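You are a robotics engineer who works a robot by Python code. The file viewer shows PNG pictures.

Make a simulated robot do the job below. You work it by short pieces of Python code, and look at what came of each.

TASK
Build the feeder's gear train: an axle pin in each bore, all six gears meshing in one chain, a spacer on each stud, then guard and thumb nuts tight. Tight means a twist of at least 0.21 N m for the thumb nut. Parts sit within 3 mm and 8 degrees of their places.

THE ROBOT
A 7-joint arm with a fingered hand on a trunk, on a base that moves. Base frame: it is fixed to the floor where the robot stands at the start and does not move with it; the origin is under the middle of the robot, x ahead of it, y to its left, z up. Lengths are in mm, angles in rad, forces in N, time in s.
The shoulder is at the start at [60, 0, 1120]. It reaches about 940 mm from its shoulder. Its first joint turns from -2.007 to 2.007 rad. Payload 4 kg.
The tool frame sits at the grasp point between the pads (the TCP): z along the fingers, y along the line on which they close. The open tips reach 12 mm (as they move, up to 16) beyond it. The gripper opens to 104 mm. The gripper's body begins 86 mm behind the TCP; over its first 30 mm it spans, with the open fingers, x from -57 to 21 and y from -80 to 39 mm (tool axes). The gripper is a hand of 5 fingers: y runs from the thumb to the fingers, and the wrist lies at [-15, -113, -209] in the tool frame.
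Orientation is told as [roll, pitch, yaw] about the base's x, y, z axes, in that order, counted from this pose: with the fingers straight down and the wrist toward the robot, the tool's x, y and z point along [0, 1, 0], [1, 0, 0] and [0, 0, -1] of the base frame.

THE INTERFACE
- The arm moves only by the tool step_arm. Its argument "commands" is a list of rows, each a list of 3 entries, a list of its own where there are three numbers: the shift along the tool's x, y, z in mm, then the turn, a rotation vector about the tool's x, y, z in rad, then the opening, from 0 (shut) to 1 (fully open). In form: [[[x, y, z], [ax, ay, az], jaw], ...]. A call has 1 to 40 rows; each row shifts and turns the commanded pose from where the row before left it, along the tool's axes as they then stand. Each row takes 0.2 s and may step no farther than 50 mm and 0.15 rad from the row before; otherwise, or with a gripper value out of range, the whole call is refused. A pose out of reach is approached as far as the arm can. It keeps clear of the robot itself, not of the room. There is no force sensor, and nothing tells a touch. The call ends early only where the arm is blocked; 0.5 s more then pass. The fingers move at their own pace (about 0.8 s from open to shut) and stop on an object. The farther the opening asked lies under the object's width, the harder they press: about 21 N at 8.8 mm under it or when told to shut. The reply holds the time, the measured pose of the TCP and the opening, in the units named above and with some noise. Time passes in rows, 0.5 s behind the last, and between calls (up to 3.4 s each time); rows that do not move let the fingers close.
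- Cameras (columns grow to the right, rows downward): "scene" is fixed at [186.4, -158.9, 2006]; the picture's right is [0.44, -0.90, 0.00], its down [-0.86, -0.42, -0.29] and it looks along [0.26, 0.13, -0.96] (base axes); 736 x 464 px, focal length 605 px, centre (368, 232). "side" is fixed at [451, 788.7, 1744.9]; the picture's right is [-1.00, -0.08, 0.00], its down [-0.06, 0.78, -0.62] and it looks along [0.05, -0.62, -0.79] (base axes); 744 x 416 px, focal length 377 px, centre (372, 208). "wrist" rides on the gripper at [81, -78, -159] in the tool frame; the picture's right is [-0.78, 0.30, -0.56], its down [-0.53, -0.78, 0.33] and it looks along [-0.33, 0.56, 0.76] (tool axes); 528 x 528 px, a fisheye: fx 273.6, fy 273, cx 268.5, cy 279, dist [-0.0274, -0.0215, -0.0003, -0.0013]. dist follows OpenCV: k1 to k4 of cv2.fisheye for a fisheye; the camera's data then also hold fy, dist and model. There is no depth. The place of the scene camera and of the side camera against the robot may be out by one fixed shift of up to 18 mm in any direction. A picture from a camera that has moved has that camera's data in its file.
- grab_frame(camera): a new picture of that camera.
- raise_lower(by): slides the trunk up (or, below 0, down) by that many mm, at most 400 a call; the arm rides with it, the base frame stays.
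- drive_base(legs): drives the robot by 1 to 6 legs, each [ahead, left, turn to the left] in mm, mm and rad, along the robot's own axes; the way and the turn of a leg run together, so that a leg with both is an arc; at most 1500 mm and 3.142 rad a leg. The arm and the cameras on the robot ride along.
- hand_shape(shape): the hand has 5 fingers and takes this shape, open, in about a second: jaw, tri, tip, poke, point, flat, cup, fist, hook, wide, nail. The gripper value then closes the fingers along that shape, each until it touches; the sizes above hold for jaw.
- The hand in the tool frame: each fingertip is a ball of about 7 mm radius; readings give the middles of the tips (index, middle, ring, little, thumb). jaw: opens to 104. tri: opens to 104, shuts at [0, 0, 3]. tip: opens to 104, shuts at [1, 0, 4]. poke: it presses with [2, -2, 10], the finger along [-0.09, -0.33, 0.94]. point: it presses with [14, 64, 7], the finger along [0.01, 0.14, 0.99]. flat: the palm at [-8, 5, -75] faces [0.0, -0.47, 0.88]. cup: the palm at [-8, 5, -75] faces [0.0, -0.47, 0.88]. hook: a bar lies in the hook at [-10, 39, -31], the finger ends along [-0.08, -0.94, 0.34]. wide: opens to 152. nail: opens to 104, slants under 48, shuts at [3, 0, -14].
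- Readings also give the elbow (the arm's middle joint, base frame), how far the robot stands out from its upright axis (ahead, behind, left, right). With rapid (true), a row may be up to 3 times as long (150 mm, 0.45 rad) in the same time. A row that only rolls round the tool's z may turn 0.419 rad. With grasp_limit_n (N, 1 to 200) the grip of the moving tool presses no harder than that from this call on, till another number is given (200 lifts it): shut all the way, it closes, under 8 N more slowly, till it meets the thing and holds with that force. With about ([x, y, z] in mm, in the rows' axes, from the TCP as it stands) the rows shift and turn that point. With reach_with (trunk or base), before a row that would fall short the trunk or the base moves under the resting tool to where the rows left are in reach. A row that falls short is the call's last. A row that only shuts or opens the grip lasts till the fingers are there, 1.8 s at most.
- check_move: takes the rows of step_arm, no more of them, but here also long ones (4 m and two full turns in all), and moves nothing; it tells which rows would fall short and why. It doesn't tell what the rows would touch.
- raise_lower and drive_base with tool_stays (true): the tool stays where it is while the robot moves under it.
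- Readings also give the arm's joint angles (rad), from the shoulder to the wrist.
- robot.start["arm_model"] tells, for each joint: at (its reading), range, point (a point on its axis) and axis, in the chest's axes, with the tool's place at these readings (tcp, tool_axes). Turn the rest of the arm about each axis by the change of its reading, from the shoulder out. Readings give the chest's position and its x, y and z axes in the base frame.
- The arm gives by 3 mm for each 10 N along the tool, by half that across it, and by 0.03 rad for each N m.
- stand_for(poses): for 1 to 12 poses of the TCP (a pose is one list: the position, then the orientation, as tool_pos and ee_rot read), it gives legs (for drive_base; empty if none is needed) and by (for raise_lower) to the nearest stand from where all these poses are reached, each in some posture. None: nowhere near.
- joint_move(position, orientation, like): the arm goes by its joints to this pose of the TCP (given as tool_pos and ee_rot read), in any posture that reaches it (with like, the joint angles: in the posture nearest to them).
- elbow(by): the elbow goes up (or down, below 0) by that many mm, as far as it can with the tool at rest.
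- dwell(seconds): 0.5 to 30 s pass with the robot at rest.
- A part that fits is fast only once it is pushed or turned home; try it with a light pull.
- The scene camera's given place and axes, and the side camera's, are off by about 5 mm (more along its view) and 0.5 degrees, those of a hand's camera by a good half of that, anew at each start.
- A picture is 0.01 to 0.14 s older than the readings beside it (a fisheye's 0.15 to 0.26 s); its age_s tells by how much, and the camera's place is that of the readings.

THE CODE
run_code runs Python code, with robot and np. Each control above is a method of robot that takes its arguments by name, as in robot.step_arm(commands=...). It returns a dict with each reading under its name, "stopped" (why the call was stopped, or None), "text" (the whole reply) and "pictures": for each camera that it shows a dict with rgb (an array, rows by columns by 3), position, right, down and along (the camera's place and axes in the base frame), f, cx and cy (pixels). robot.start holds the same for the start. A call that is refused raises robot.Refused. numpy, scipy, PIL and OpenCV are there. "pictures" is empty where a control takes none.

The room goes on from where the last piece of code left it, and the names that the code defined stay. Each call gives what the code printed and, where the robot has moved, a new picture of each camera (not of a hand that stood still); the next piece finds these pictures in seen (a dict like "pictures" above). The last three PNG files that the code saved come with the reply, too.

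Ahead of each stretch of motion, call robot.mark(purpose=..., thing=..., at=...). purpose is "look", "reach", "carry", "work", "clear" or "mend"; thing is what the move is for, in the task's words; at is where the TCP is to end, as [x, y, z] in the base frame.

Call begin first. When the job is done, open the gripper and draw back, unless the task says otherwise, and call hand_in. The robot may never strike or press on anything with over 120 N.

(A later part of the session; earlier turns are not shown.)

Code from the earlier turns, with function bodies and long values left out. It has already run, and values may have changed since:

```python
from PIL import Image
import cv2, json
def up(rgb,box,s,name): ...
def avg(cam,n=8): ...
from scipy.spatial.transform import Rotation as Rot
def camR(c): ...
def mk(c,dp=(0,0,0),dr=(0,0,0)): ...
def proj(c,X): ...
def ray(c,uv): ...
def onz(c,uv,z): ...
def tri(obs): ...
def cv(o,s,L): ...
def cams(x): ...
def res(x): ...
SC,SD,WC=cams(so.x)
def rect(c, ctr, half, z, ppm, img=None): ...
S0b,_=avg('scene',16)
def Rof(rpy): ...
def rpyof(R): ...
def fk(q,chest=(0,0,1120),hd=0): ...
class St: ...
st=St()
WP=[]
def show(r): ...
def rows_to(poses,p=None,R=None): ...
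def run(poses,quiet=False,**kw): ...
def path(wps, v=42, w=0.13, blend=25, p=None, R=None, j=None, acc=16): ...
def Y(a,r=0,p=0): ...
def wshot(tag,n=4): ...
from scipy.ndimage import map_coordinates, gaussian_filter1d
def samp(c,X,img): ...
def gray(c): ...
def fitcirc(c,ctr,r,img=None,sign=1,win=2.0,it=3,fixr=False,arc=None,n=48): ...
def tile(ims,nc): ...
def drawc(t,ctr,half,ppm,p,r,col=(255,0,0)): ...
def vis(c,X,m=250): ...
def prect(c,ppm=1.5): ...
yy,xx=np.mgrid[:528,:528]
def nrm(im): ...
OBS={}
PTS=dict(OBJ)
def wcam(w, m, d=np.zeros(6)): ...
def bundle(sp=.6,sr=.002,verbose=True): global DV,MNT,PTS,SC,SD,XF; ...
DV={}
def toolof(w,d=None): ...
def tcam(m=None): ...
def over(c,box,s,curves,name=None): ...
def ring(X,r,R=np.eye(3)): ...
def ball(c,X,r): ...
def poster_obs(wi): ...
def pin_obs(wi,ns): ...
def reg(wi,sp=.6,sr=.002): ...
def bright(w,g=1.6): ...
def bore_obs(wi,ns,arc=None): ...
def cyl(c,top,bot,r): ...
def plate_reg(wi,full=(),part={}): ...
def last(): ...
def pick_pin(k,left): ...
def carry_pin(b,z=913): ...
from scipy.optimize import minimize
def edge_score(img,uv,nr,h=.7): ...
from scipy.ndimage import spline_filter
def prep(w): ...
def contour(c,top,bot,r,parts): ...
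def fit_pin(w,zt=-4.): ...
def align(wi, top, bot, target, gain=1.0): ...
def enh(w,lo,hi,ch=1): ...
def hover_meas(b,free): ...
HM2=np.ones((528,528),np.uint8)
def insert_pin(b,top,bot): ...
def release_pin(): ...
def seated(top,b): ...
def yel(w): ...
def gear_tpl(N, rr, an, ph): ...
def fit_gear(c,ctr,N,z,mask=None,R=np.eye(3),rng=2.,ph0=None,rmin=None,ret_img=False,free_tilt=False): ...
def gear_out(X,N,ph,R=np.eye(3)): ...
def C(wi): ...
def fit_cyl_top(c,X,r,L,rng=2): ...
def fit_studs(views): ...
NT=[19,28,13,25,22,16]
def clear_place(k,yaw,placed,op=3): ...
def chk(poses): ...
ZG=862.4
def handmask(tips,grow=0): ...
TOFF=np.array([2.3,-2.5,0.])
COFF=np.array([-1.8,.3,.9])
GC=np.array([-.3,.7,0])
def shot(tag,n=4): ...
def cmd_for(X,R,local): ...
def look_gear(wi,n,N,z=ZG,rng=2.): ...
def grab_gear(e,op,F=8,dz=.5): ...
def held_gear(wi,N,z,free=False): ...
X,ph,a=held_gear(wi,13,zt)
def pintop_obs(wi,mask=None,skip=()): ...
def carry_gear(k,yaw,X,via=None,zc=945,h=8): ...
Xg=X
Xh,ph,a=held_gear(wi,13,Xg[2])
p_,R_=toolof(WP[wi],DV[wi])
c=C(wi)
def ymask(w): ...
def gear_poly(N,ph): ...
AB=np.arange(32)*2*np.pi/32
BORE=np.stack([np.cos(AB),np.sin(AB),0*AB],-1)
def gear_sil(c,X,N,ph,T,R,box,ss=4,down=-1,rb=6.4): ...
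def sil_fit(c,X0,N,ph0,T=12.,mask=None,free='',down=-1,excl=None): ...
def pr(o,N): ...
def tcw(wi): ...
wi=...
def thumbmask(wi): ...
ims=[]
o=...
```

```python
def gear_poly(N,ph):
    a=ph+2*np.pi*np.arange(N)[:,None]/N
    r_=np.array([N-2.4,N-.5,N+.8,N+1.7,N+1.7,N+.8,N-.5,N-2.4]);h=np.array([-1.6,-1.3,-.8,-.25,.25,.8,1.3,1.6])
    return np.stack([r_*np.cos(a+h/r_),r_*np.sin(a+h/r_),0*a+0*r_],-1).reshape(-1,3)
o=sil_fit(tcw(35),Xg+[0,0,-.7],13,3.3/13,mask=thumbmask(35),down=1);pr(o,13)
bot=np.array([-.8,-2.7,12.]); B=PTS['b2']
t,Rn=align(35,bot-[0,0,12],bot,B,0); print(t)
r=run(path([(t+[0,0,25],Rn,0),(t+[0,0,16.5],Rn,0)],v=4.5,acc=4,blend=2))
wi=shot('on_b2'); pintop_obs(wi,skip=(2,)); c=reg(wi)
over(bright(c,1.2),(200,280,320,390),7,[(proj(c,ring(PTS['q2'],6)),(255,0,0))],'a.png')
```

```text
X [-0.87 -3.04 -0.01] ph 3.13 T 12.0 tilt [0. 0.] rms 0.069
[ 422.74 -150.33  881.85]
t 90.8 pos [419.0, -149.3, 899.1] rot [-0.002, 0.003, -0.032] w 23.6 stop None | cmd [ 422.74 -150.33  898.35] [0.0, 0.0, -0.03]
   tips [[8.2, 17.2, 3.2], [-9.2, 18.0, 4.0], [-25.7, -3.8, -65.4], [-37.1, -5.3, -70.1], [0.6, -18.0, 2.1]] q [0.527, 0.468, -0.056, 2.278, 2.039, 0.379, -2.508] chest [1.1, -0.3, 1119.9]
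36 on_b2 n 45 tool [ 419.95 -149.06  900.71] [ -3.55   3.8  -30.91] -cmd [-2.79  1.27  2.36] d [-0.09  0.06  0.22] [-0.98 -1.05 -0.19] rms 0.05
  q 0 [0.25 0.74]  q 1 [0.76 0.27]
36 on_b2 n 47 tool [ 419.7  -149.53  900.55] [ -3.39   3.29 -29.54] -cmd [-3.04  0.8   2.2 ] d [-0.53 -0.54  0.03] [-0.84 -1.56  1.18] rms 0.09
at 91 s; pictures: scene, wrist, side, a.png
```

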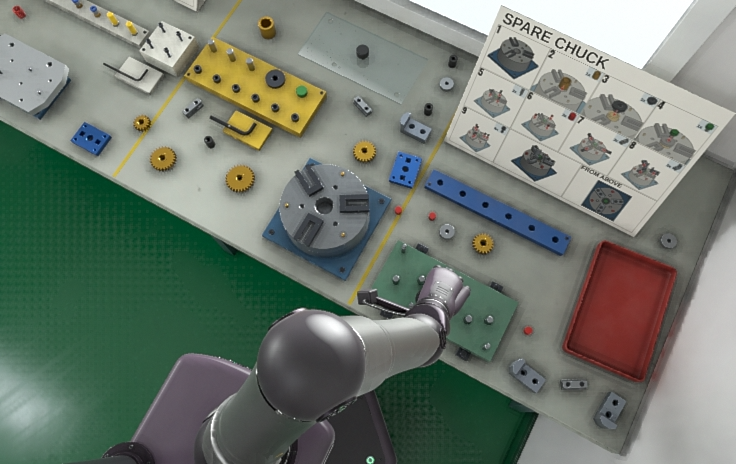

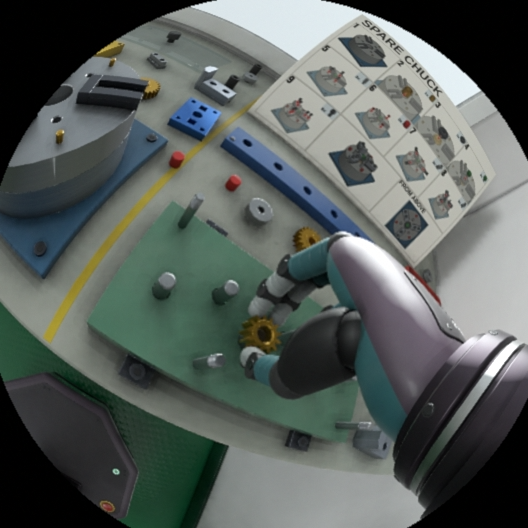

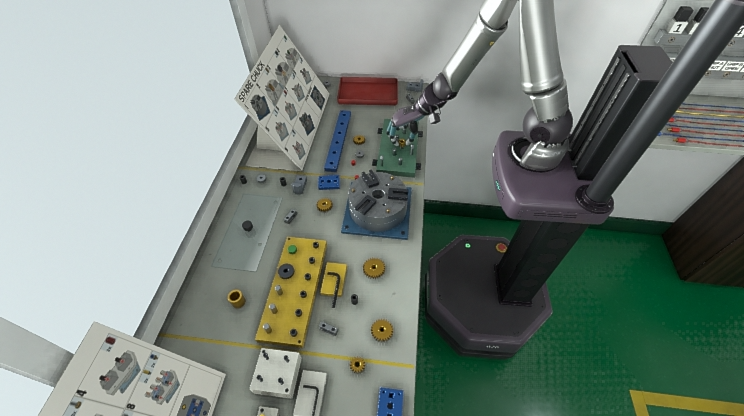

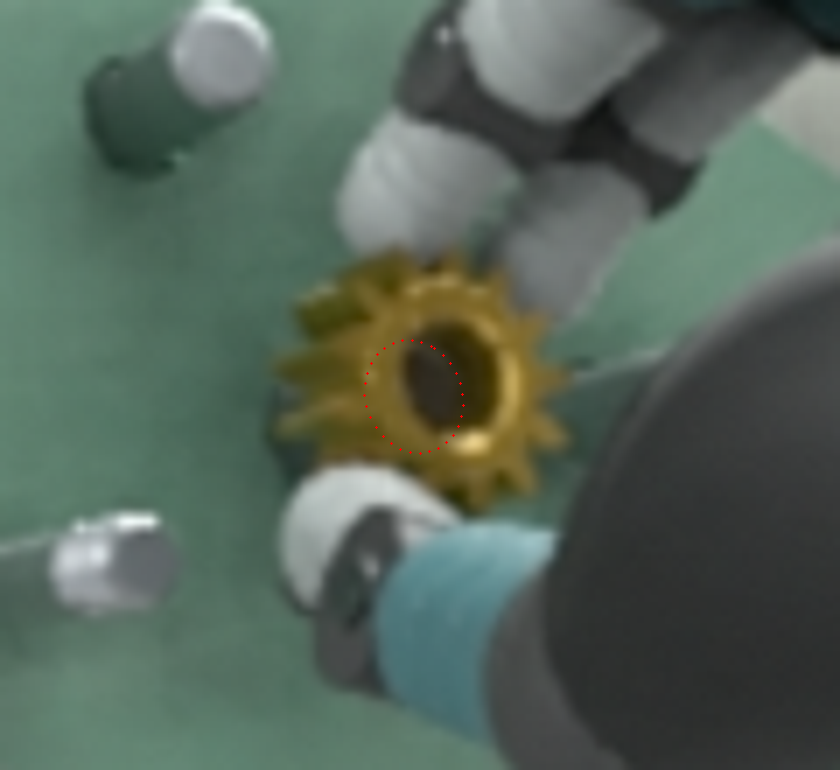

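```python
GP={}
def set_gear(k,t,Rn,n0=4):
    z0=st.p[2]-t[2]
    ps=[(t+[0,0,z],Rn,0) for z in np.linspace(z0,0,n0+1)[1:]]
    return run(ps)
def release_gear(k,up=30):
    p=st.p.copy(); op=(2*NT[k]+4+4)/104
    robot.mark(purpose='clear',thing='gear (%d teeth)'%NT[k],at=[float(p[0]),float(p[1]),float(p[2]+up)])
    run([(p,st.R,op),(p+[0,0,1],st.R,op),(p+[0,0,8],st.R,op),(p+[0,0,20],st.R,op),(p+[0,0,up],st.R,op)],quiet=True)
    wi=shot('after_g%d'%k); pintop_obs(wi); reg(wi); return wi
def placed_phase(wi,ks,z=None):
    c=C(wi); cur=[]; m=WP[wi]['mask'].copy()
    for k in ks:
        N=NT[k]; mk_=m.copy()
        for j in range(6):
            if j!=k and abs(j-k)==1 and j in ks:
                for dz in (0,6,12): cv2.fillPoly(mk_,[proj(c,ring(PTS['b%d'%j]+[0,0,dz],NT[j]+2)).astype(np.int32)],0)
            for dz in (12,17,22): cv2.fillPoly(mk_,[proj(c,ring(PTS['b%d'%j]+[0,0,dz],7)).astype(np.int32)],0)
        X=PTS['b%d'%k]+[0,0,11.6]
        img=spline_filter(np.clip(yel(c),0,None).astype(float),3)
        rr,an=np.meshgrid(np.arange(N-2,N+1.6,.5),np.arange(0,2*np.pi,2*np.pi/(N*12)))
        u=proj(c,X+np.stack([rr*np.cos(an),rr*np.sin(an),0*rr],-1)); ui=np.clip(u.astype(int),0,527)
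        ok=(mk_[ui[...,1],ui[...,0]]>0).all(1)
        d=X-c['position']; far=np.cos(an[:,0]-np.arctan2(d[1],d[0]))>-.3
        v=map_coordinates(img,[u[...,1]-.5,u[...,0]-.5],order=3,prefilter=False).mean(1)
        res=[]
        for sel in (ok&far,ok):
            if sel.sum()<24: res.append(None); continue
            vv=v-gaussian_filter1d(v,8,mode='wrap'); z_=(vv[sel]*np.exp(1j*N*an[sel,0])).mean(); res.append((round(np.angle(z_)%6.283,2),round(abs(z_),1),int(sel.sum()/12)))
        print('gear',k,res); rr_=res[0] or res[1]
        if rr_: GP[k]=rr_[0]/N; cur.append((proj(c,gear_out(X,N,GP[k])),(255,0,0)))
    return cur
def mesh_err(k,phk,j,phj):
    d=PTS['b%d'%j]-PTS['b%d'%k];al=np.arctan2(d[1],d[0])
    return (NT[k]*(al-phk)+NT[j]*(al+np.pi-phj))%(2*np.pi)-np.pi
set_gear(2,t,Rn)
wi=release_gear(2,38); cur=placed_phase(wi,[2])
over(bright(C(wi),1.2),(180,280,300,390),8,cur,'a.png')
```

```text
t 92.2 pos [419.5, -148.3, 884.7] rot [-0.002, 0.001, -0.032] w 22.7 stop None | cmd [ 422.74 -150.33  881.85] [0.0, 0.0, -0.03]
   tips [[8.2, 16.0, 3.4], [-9.3, 18.0, 3.6], [-25.7, -3.8, -65.4], [-37.1, -5.3, -70.1], [-0.8, -18.7, 3.0]] q [0.489, 0.524, -0.098, 2.276, 2.14, 0.424, -2.604] chest [0.7, -0.4, 1120.0]
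37 after_g2 n 45 tool [ 419.01 -148.76  920.76] [ -4.08   3.89 -29.87] -cmd [-3.73  1.58  0.91] d [-0.    0.37 -0.37] [-0.13  1.07  1.67] rms 0.05
  q 0 [0.18 0.52]  q 1 [ 0.41 -0.41]  q 2 [0.44 0.22]
37 after_g2 n 48 tool [ 418.82 -148.94  920.65] [ -4.     3.51 -29.25] -cmd [-3.92  1.39  0.8 ] d [-0.3   0.12 -0.5 ] [-0.06  0.69  2.29] rms 0.1
gear 2 [(np.float64(3.83), np.float64(4.2), 2), (np.float64(4.25), np.float64(3.2), 6)]
at 94 s; pictures: scene, wrist, side, a.png
```

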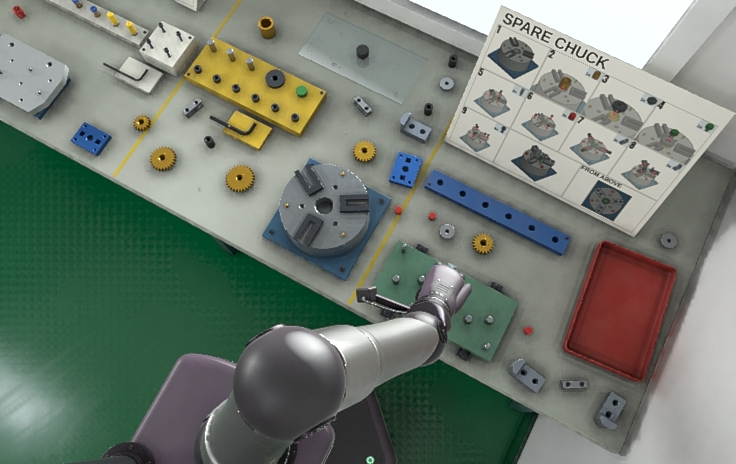

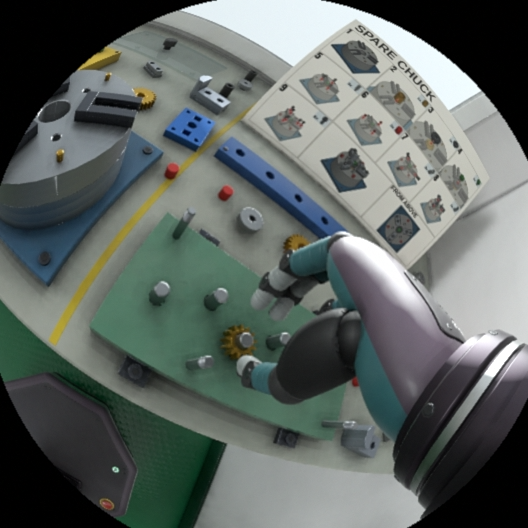

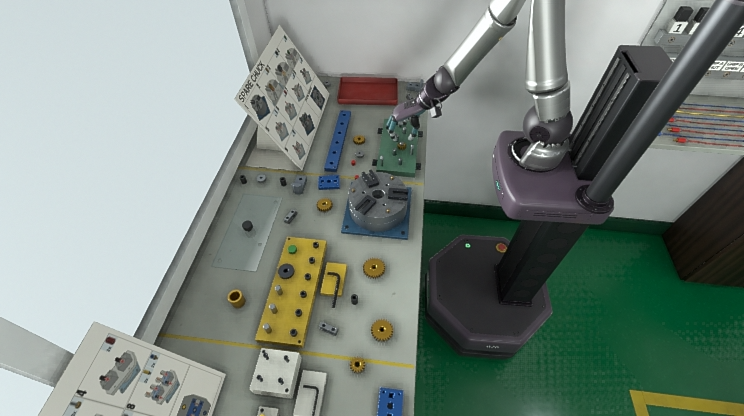

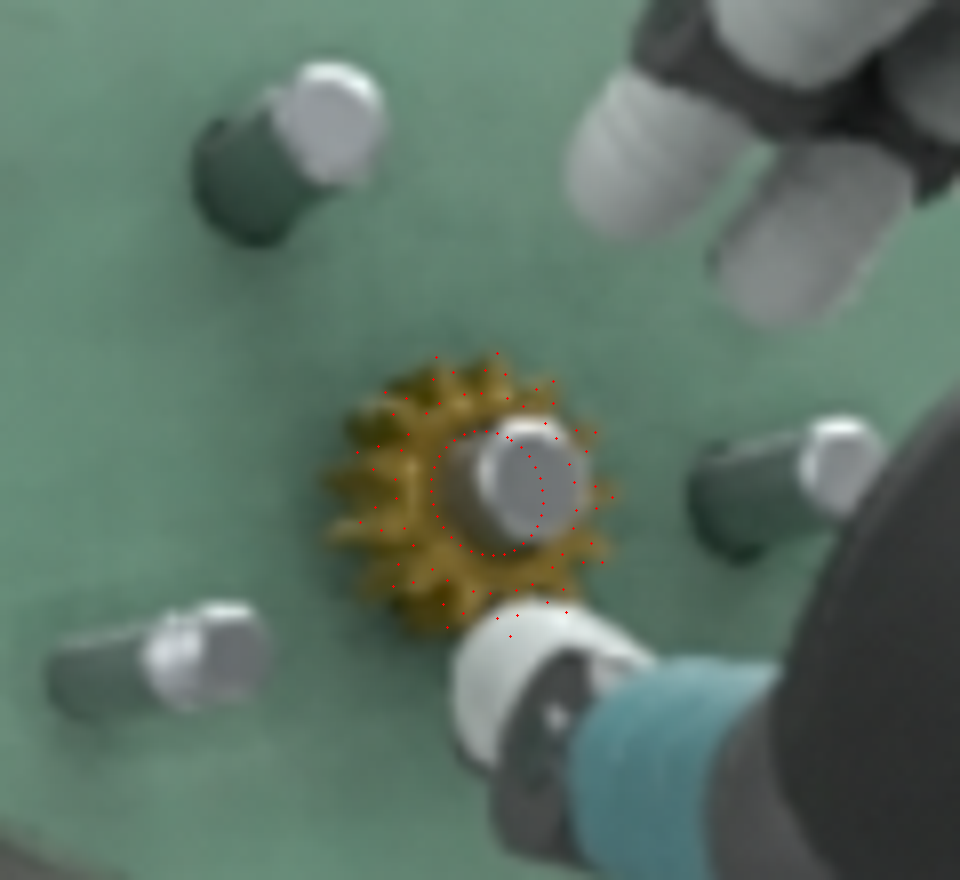

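```python
def sil_phase(wi,k,others=(),dz=12.):
    c=C(wi);N=NT[k];X=PTS['b%d'%k]+[0,0,dz]; u=proj(c,np.vstack([ring(X,N+5),ring(X-[0,0,12],N+5)]))
    box=np.array([max(0,u[:,0].min()),max(0,u[:,1].min()),min(528,u[:,0].max()),min(528,u[:,1].max())]).astype(int)
    sl=np.s_[box[1]:box[3],box[0]:box[2]]; y=ymask(c)[sl]
    ny=cv2.dilate((ymask(c)<.5).astype(np.uint8),np.ones((3,3))); m=1-((1-WP[wi]['mask'])&ny)
    for j in range(6):
        for h in (12,17,22): cv2.fillPoly(m,[proj(c,ring(PTS['b%d'%j]+[0,0,h],7.2)).astype(np.int32)],0)
    for j in others:
        for h in (0,6,12): cv2.fillPoly(m,[proj(c,ring(PTS['b%d'%j]+[0,0,h],NT[j]+2.5)).astype(np.int32)],0)
    m=m[sl]
    def f(x): return np.sum(((gear_sil(c,X+[x[0],x[1],0],N,x[2]/N,12,np.eye(3),box)-y)*m)**2)+3*(x[0]**2+x[1]**2)
    x0=min(([0,0,p] for p in np.arange(0,6.28,.4)),key=f); x0=np.array(x0,float)
    s=minimize(f,x0,method='Nelder-Mead',options=dict(xatol=.03,fatol=.05,initial_simplex=x0+np.vstack([np.zeros(3),np.eye(3)*.4])))
    print('gear',k,'sil',s.x,round(s.fun,1),'anti',round(f(s.x+[0,0,3.14]),1)); return (s.x[2]%(2*np.pi))/N
GP[2]=sil_phase(37,2)
def go(wps,**kw):
    ps=path(wps,**kw)
    if len(ps)<=40:
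        r=robot.check_move(commands=rows_to(ps))
        if 'every row' not in r['text']: print(r['text']); raise Exception('reach')
    return run(ps)
PTS['gL1']=np.array([473.4,303.8,ZG]);PTS['gL2']=np.array([442.5,469.3,ZG]);PTS['gS2']=np.array([491.3,552.6,ZG])
Rg=Y(0); g=cmd_for(PTS['gL1'],Rg,GC)
robot.mark(purpose='reach',thing='gear (28 teeth)',at=[float(x) for x in g])
go([(st.p+[8,10,25],None,.35),((455,-40,980),Rg,.5),((472,225,980),Rg,.7),(g+[0,-10,75],Rg,.72),(g+[0,0,35],Rg,.72)],blend=22,acc=13)
wi=shot('hov_g28'); X,ph,a=look_gear(wi,'gL1',28,rng=3)
o=sil_fit(C(wi),X,28,ph,mask=thumbmask(wi));pr(o,28)
p_,R_=toolof(WP[wi],DV[wi]); e=X-(p_+R_@(GC+TOFF)); print(e)
Image.fromarray(a).save('a.png')
```

```text
gear 2 sil [ 0.18 -0.75  4.52] 8.1 anti 59.2
t 99.1 pos [474.7, 302.7, 897.1] rot [-0.002, -0.001, -0.001] w 74.1 stop None | cmd [477.  301.5 896.5] [0.0, 0.0, 0.0]
   tips [[9.6, 43.4, 3.5], [-8.7, 43.9, 3.6], [-24.4, -7.2, -56.4], [-35.7, -8.2, -61.9], [0.4, -45.0, 2.9]] q [-1.435, 0.895, -0.883, 1.876, 0.763, 0.206, 0.215] chest [0.0, 2.9, 1120.4]
38 hov_g28 unregistered; tool [473.88 301.93 896.29] [-3.56  2.56 -2.63] -cmd [-3.12  0.43 -0.21]
gL1 [473.24 302.52 862.4 ] phase 6.13 score 0.873
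X [473.19 302.34 862.4 ] ph 6.17 T 12.0 tilt [0. 0.] rms 0.079
[  1.16  -1.42 -33.89]
at 99 s; pictures: scene, wrist, side, a.png
```

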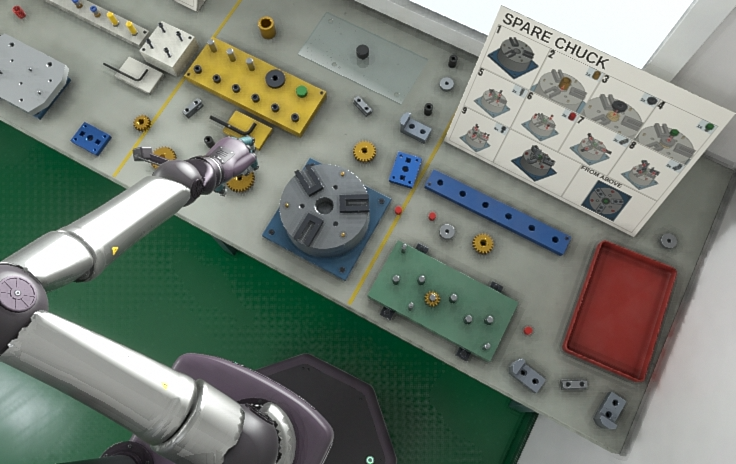

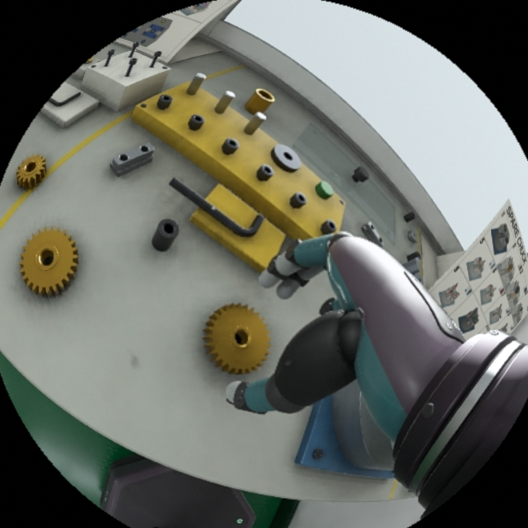

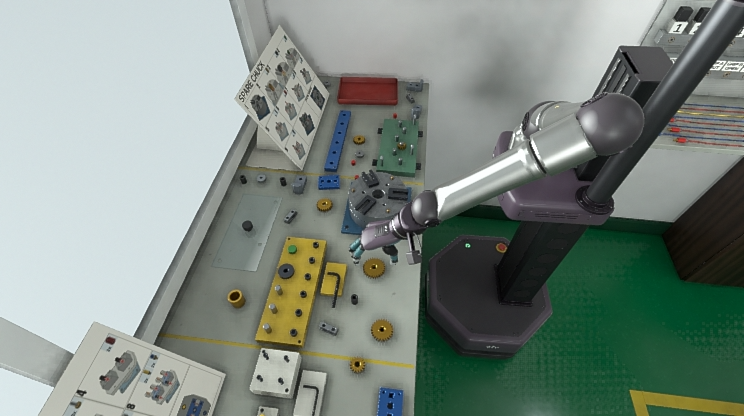

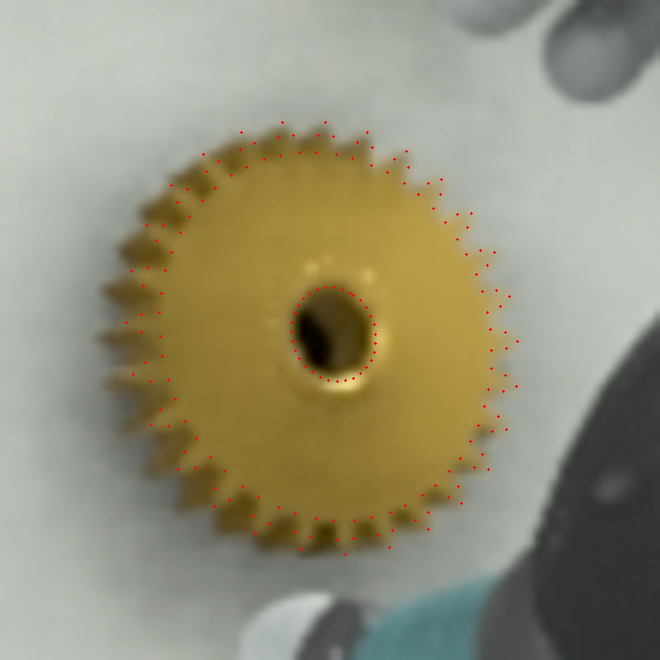

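```python
def scene_now(n=8):
    q,_=avg('scene',n); c=dict(SC); c['rgb']=q['rgb']; c['f32']=q['f32']; return c
def scene_phase(c,ks):
    img=spline_filter(np.clip(yel(c),0,None).astype(float),3); out={}
    for k in ks:
        N=NT[k];X=PTS['b%d'%k]+[0,0,11.]; best=None
        rr,an=np.meshgrid(np.arange(N-1.5,N+1.1,.5),np.arange(0,2*np.pi,2*np.pi/(N*12)))
        ok=np.ones(len(an),bool)
        for j in ks:
            if abs(j-k)==1: ok&=np.linalg.norm(X[:2]+N*np.stack([np.cos(an[:,0]),np.sin(an[:,0])],-1)-PTS['b%d'%j][:2],axis=1)>NT[j]+4.5
        for dx in np.arange(-1.5,1.6,.25):
            for dy in np.arange(-1.5,1.6,.25):
                u=proj(c,X+[dx,dy,0]+np.stack([rr*np.cos(an),rr*np.sin(an),0*rr],-1))-.5
                v=map_coordinates(img,[u[...,1],u[...,0]],order=3,prefilter=False).mean(1); v=v-gaussian_filter1d(v,8,mode='wrap')
                z_=(v*np.exp(1j*N*an[:,0]))[ok].mean()
                if best is None or abs(z_)>best[0]: best=(abs(z_),np.angle(z_)%6.283,dx,dy)
        print('scene gear',k,np.round(best,2)); out[k]=best[1]/N
    return out
sp_=scene_phase(scene_now(),[2])
grab_gear(e,.66,F=10)
wi=shot('grip_g28'); p_,R_=toolof(WP[wi],DV[wi]); zt=p_[2]-ZG; print('top in tool z',zt)
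o=sil_fit(tcw(wi),np.r_[(GC+TOFF)[:2],zt],28,None,mask=thumbmask(wi),down=1);pr(o,28); Xg=o['X']; og=o
Image.fromarray(np.hstack([o['im'],over(bright(WP[wi],1.2),(200,275,325,400),4,[])])).save('a.png')
```

```text
scene gear 2 [3.27 4.48 0.5  0.25]
t 101.7 pos [474.8, 301.9, 865.0] rot [-0.002, -0.001, -0.001] w 53.4 stop None | cmd [478.16 300.08 863.11] [0.0, 0.0, 0.0]
   tips [[9.2, 33.8, 3.6], [-9.2, 35.2, 3.9], [-25.3, -6.5, -57.9], [-35.7, -7.8, -63.6], [-0.3, -34.2, 3.3]] q [-1.365, 0.937, -0.782, 1.868, 0.785, 0.124, 0.204] chest [0.0, 3.0, 1120.4]
39 grip_g28 unregistered; tool [474.66 302.04 865.78] [-2.13  1.25 -2.91] -cmd [-3.49  1.95  2.66]
top in tool z 3.3752042377619773
X [ 0.67 -1.74  3.38] ph 0.15 T 12.0 tilt [0. 0.] rms 0.088
at 102 s; pictures: scene, wrist, side, a.png
```

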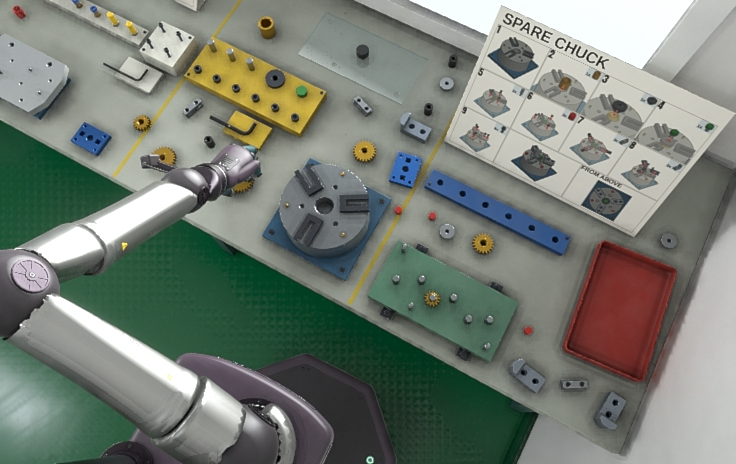

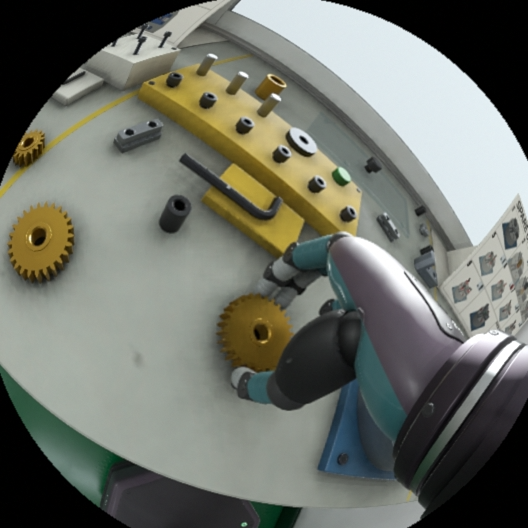

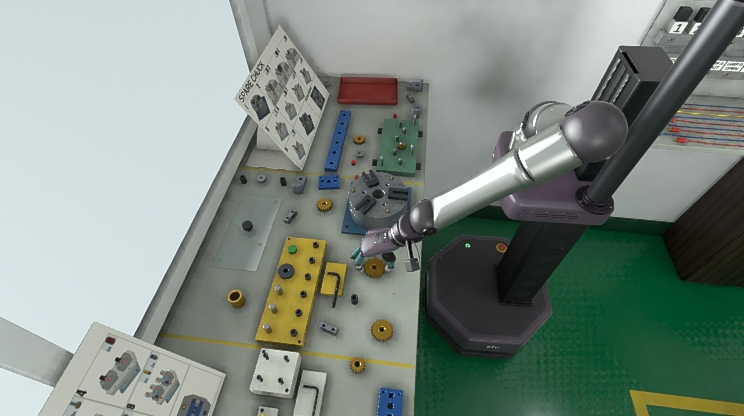

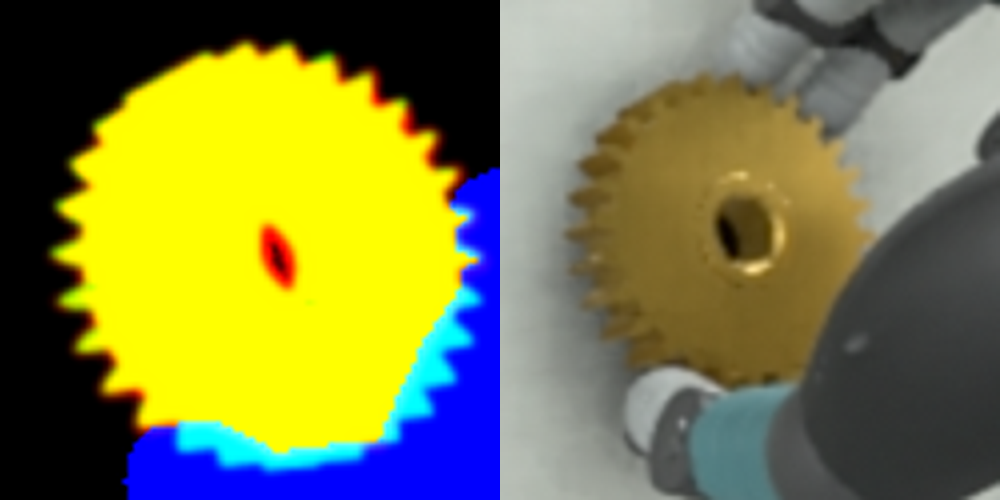

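```python
def tool_phase_to_world(pht,N,R):
    v=R@np.array([np.cos(pht),np.sin(pht),0]); return np.arctan2(v[1],v[0])
def mesh_yaw(k,pht,j,yaw0):
    e=mesh_err(k,tool_phase_to_world(pht,NT[k],Y(yaw0)),j,GP[j]); return yaw0+e/NT[k]
GP[2]=4.5/13
robot.mark(purpose='carry',thing='gear (28 teeth)',at=[442,-118,884])
run(path([(st.p+[0,0,24],None,0)],v=10,acc=5))
wi=shot('lift_g28')
for fr in ('','t','z'):
    o=sil_fit(tcw(wi),np.r_[Xg[:2],1.6],28,og['ph'],mask=thumbmask(wi),down=1,free=fr);pr(o,28)
Image.fromarray(np.hstack([o['im'],over(bright(WP[wi],1.2),(200,275,325,400),4,[])])).save('a.png')
print(mesh_yaw(1,o['ph'],2,-.47))
```

```text
t 103.0 pos [474.6, 300.1, 887.7] rot [-0.002, 0.001, -0.003] w 52.0 stop None | cmd [478.16 300.08 887.11] [0.0, 0.0, 0.0]
   tips [[8.9, 32.7, 3.7], [-9.4, 33.7, 4.0], [-25.6, -4.8, -64.8], [-37.1, -5.4, -69.2], [-0.3, -34.2, 3.3]] q [-1.408, 0.904, -0.85, 1.874, 0.761, 0.18, 0.213] chest [0.2, 3.0, 1120.4]
40 lift_g28 unregistered; tool [475.04 300.98 887.39] [-0.18  1.6  -2.52] -cmd [-3.12  0.89  0.28]
X [ 0.86 -3.07  1.6 ] ph 1.05 T 12.0 tilt [0. 0.] rms 0.048
X [ 0.94 -2.87  1.6 ] ph 1.27 T 12.0 tilt [ 1.2 -1.2] rms 0.047
X [ 0.48 -2.56  2.66] ph 1.03 T 12.0 tilt [0. 0.] rms 0.046
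-0.3924444567350004
at 103 s; pictures: scene, wrist, side, a.png
```

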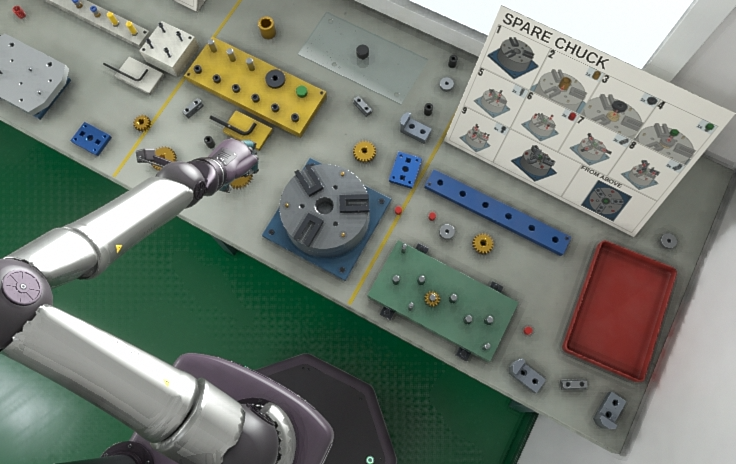

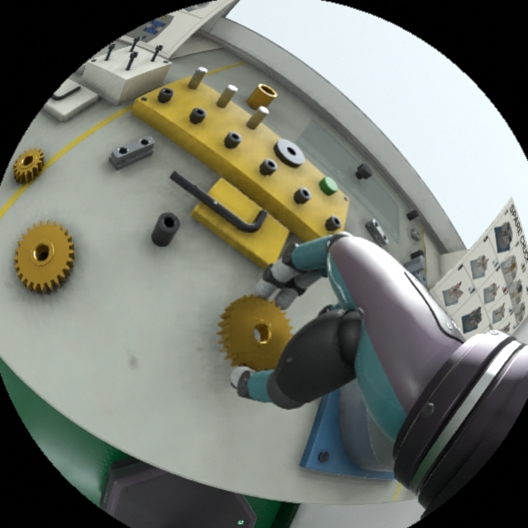

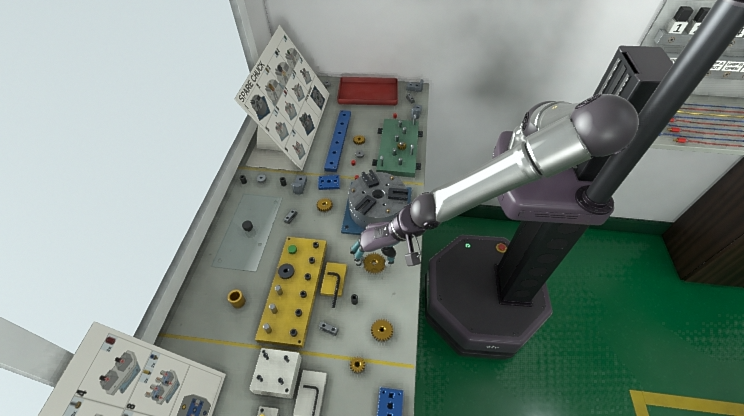

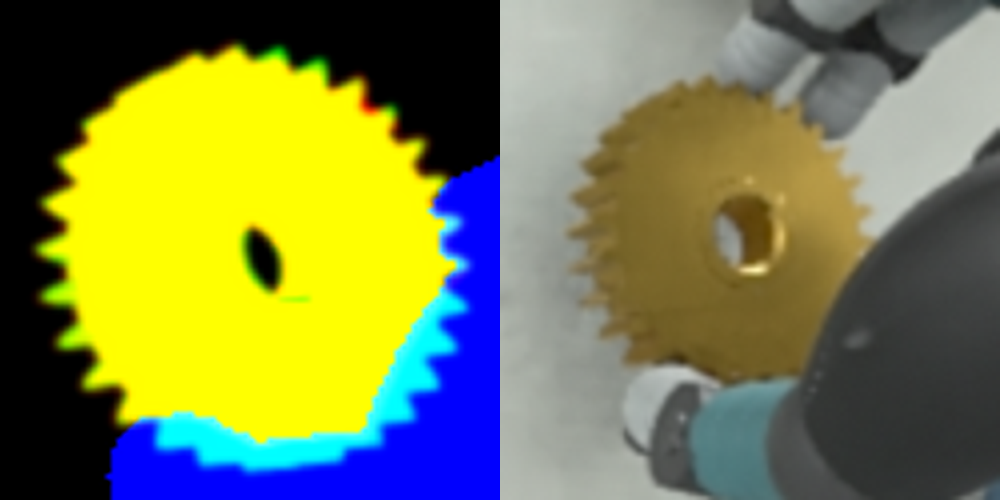

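```python
def carry_gear(k,yaw,X,via,h=8,v=36):
    B=PTS['b%d'%k]; Rp=Y(yaw); t=B+[0,0,22+h+12]-Rp@X-COFF
    robot.mark(purpose='carry',thing='gear (%d teeth)'%NT[k],at=[float(t[0]),float(t[1]),884.])
    go(via+[(t+[0,0,22],Rp,0),(t,Rp,0)],blend=20,acc=9,v=v)
    wi=shot('hov_b%d'%k); pintop_obs(wi,skip=(k,)); reg(wi); return wi
COFF=np.array([-3.,.8,1.3])
Xg=np.array([.8,-3.,1.8]); yw=mesh_yaw(1,1.05/28,2,-.47)
wi=carry_gear(1,yw,Xg,[((476,295,945),None,0),((470,235,985),Y(-.08),0),((452,-30,982),Y(yw),0)])
def held_fit(wi,k,X,ph,placed):
    ex=np.zeros((528,528),np.uint8); c=C(wi)
    for j in placed:
        for h in (0,6,12): cv2.fillPoly(ex,[proj(c,ring(PTS['b%d'%j]+[0,0,h],NT[j]+3)).astype(np.int32)],1)
    ex&=cv2.dilate((ymask(c)>.3).astype(np.uint8),np.ones((3,3)))
    for fr in ('t','z',''):
        o=sil_fit(tcw(wi),X,NT[k],ph,mask=thumbmask(wi),down=1,free=fr,excl=ex);pr(o,NT[k])
    p_,R_=toolof(WP[wi],DV[wi]); print('err',PTS['b%d'%k]-(p_+R_@(o['X']+[0,0,12])))
    cur=[(cyl(c,PTS['q%d'%i],PTS['b%d'%i],6),(255,0,0)) for i in range(6)]+[(proj(tcam(),gear_out(o['X'],NT[k],o['ph'])),(0,0,255))]
    over(bright(c,1.2),(130,230,340,430),6,cur,'b.png'); Image.fromarray(o['im']).save('a.png')
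    return o
og=held_fit(wi,1,Xg,1.05/28,[2])
```

```text
t 107.4 pos [441.4, -118.2, 916.1] rot [-0.001, 0.004, -0.391] w 0.0 stop None | cmd [ 444.75 -119.4   914.36] [0.0, 0.0, -0.392]
   tips [[7.9, 2.9, 4.2], [-8.5, 2.4, 2.6], [-25.3, -4.4, -65.6], [-36.0, -4.8, -70.5], [-0.9, -4.0, 1.8]] q [0.319, 0.401, -0.002, 2.304, 0.194, -0.211, -0.133] chest [1.4, 0.1, 1121.0]
41 hov_b1 n 42 tool [ 441.89 -118.88  916.59] [  -1.24    1.08 -390.75] -cmd [-2.86  0.53  2.22] d [-0.04 -0.66  0.47] [-2.47 -2.15 -0.45] rms 0.06
  q 0 [0.45 1.55]
41 hov_b1 n 43 tool [ 441.49 -119.67  916.98] [  -0.93    2.08 -388.41] -cmd [-3.26 -0.27  2.61] d [-0.56 -1.65  0.96] [-1.81 -1.35  1.89] rms 0.1
X [-4.64  0.46  1.8 ] ph 5.52 T 12.0 tilt [18.3  3.1] rms 0.547
X [-6.68  3.41 13.8 ] ph 0.72 T 12.0 tilt [0. 0.] rms 0.6
X [-4.75 -0.91  1.8 ] ph 1.33 T 12.0 tilt [0. 0.] rms 0.595
err [  0.46   7.01 -31.32]
at 107 s; pictures: scene, wrist, side, b.png, a.png
```

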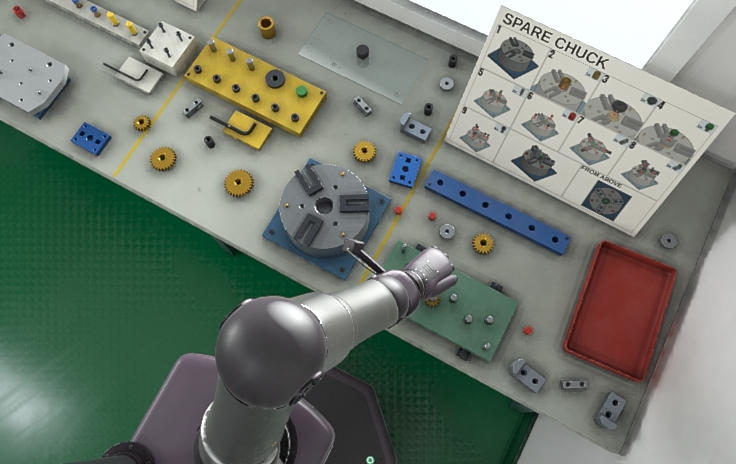

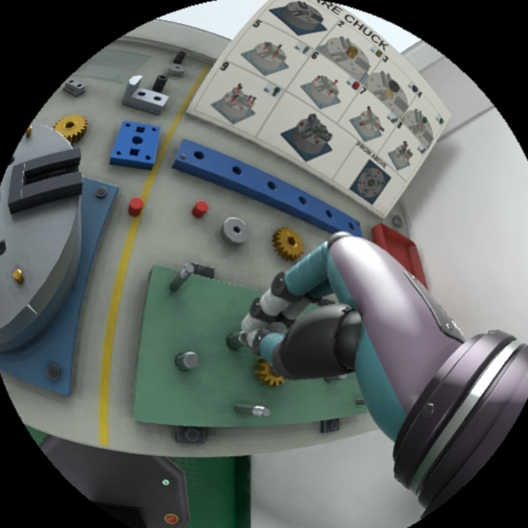

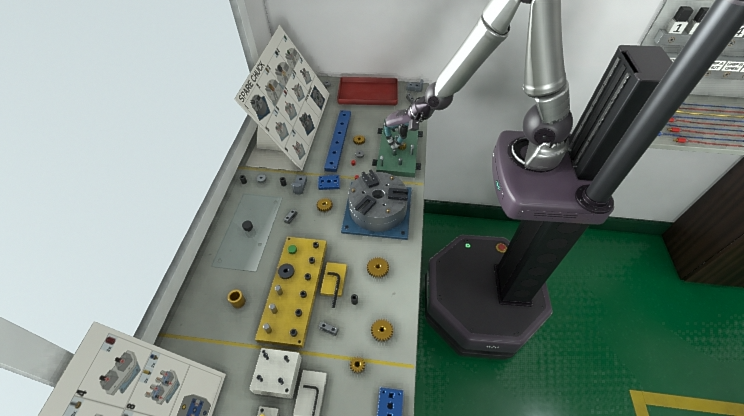

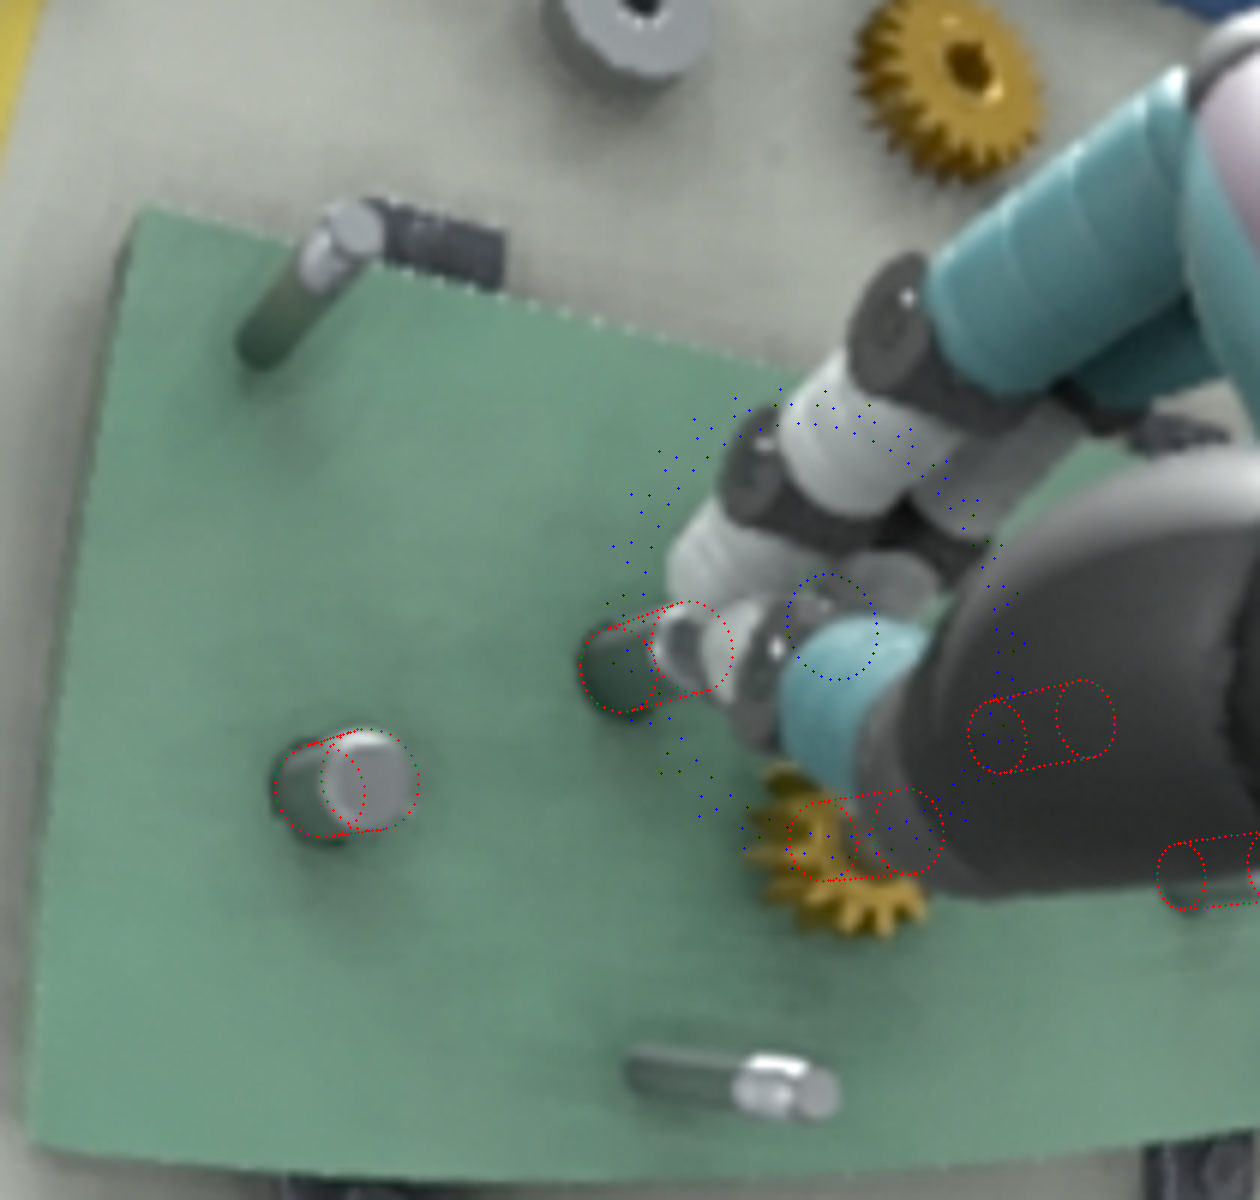

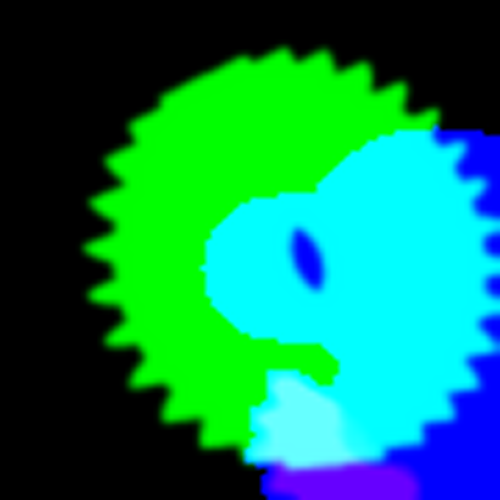

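```python
cs=scene_now(); X,ph,s=fit_gear(cs,onz(cs,(239,181.5),ZG),28,ZG,rng=3); print(X,ph*28,s); 
X0,ph0,s0=fit_gear(dict(SC,f32=S0b['f32']),PTS['gL1'],28,ZG,rng=3); print(X0,ph0*28,s0)
PTS['gL1']=X-X0+np.array([473.2,302.5,ZG]); print(PTS['gL1'])
Rg=Y(0); g=cmd_for(PTS['gL1'],Rg,GC)
robot.mark(purpose='mend',thing='gear (28 teeth)',at=[float(x) for x in g])
go([(st.p+[3,10,30],None,.1),((452,-30,980),Y(-.3),.4),((466,225,980),Rg,.7),(g+[0,-10,75],Rg,.72),(g+[0,0,30],Rg,.72)],blend=22,acc=13)
wi=shot('hov2_g28'); X,ph,a=look_gear(wi,'gL1',28,rng=3)
o=sil_fit(C(wi),X,28,ph,mask=thumbmask(wi));pr(o,28)
p_,R_=toolof(WP[wi],DV[wi]); e=X-(p_+R_@(GC+TOFF)); print(e)
Image.fromarray(a).save('a.png')
```

```text
[463.93 300.93 862.4 ] 2.3587702730659172 0.8424845128630991
[473.7  303.52 862.4 ] 0.11326988450989671 0.8462100647063147
[463.44 299.92 862.4 ]
t 110.8 pos [465.3, 299.5, 891.5] rot [-0.006, 0.005, -0.003] w 75.6 stop None | cmd [468.24 297.12 891.1 ] [0.0, 0.0, 0.0]
   tips [[9.4, 43.8, 4.6], [-8.0, 45.1, 4.9], [-25.1, -7.0, -54.8], [-36.1, -8.1, -62.0], [0.0, -45.2, 3.1]] q [-1.431, 0.88, -0.85, 1.904, 0.682, 0.175, 0.291] chest [1.6, 2.9, 1119.1]
42 hov2_g28 n 32 tool [466.13 299.17 891.75] [-6.09  3.91 -2.23] -cmd [-2.11  2.06  0.65] d [0.43 0.01 0.36] [ 0.19 -1.37  1.36] rms 0.17
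gL1 [464.65 301.29 862.4 ] phase 2.61 score 0.867
X [464.63 301.15 862.4 ] ph 2.6 T 12.0 tilt [0. 0.] rms 0.083
[  0.31   0.11 -29.34]
at 111 s; pictures: scene, wrist, side, a.png
```

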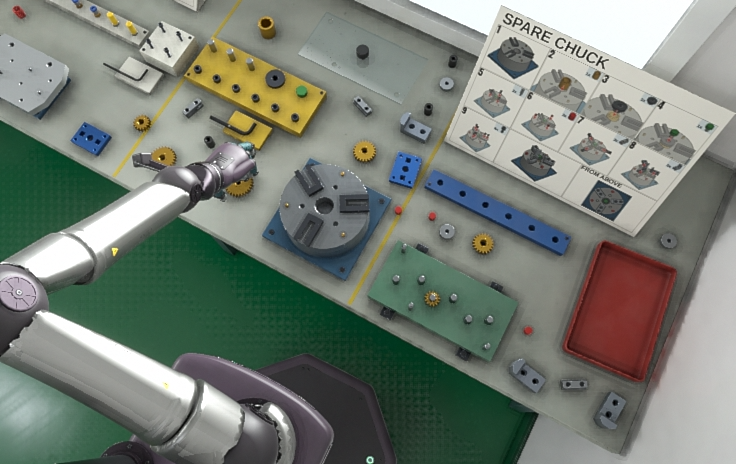

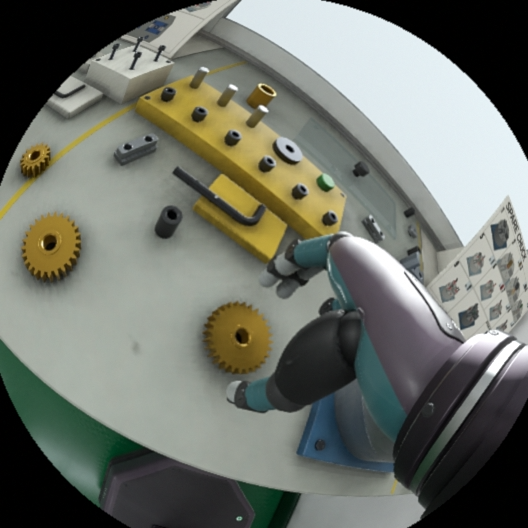

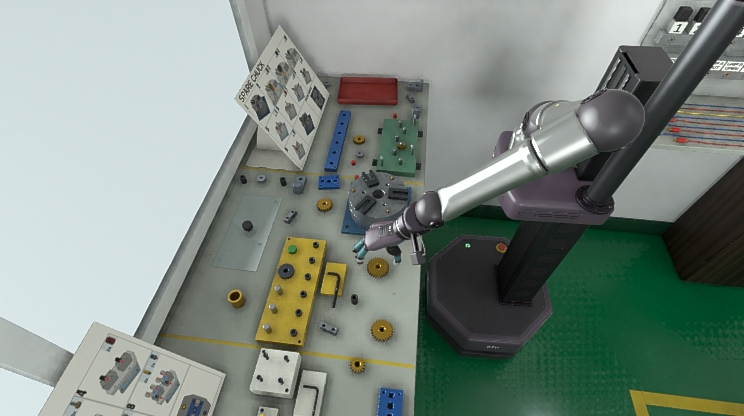

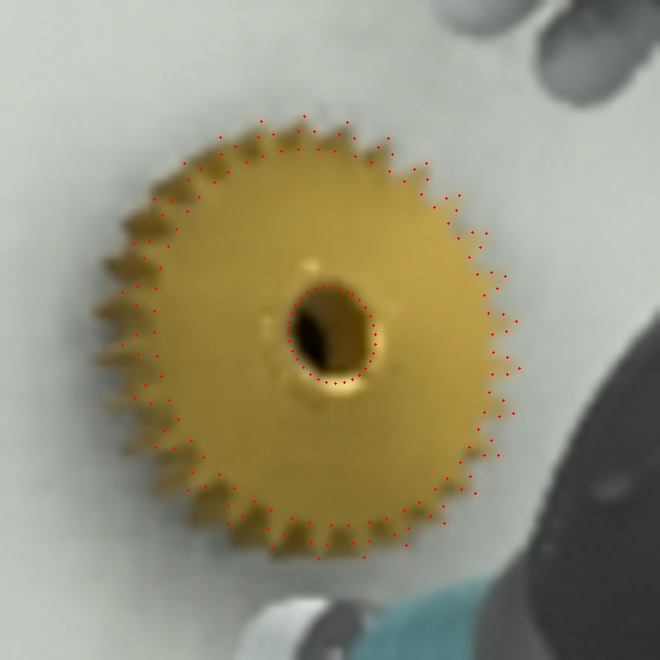

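```python
t=st.p+e; t[2]=857.5
ps=path([(t+[0,0,16],None,.66),(t+[0,0,5],None,.66)],v=10,acc=6,blend=4)+[(t+[0,0,2],st.R,.66),(t,st.R,.66)]
run(ps)
wi=shot('touch_g28'); X,ph,a=look_gear(wi,'gL1',28,rng=2)
tc=tcam(); cur=[(ball(tc,t_+TOFF,7),(255,0,0)) for t_ in np.array(WP[wi]['read']['fingertips'])[[0,1,4]]]
a=over(bright(WP[wi],1.2),(200,255,325,405),7,cur); b=over(bright(WP[39],1.2),(200,255,325,405),7,[]); Image.fromarray(np.hstack([a,b])).save('a.png')
```

```text
t 112.3 pos [466.0, 298.3, 862.2] rot [-0.004, -0.003, -0.005] w 69.3 stop None | cmd [468.55 297.23 857.5 ] [0.0, 0.0, 0.0]
   tips [[9.5, 41.2, 3.5], [-9.6, 40.4, 4.4], [-25.3, -7.2, -55.4], [-38.2, -8.1, -60.7], [-0.4, -41.9, 3.4]] q [-1.37, 0.929, -0.761, 1.894, 0.702, 0.093, 0.29] chest [1.2, 2.7, 1119.3]
43 touch_g28 unregistered; tool [466.53 296.62 861.22] [-4.67 -1.8  -4.39] -cmd [-2.03 -0.61  3.72]
gL1 [464.06 298.5  862.4 ] phase 2.6 score 0.785
at 112 s; pictures: scene, wrist, side, a.png
```

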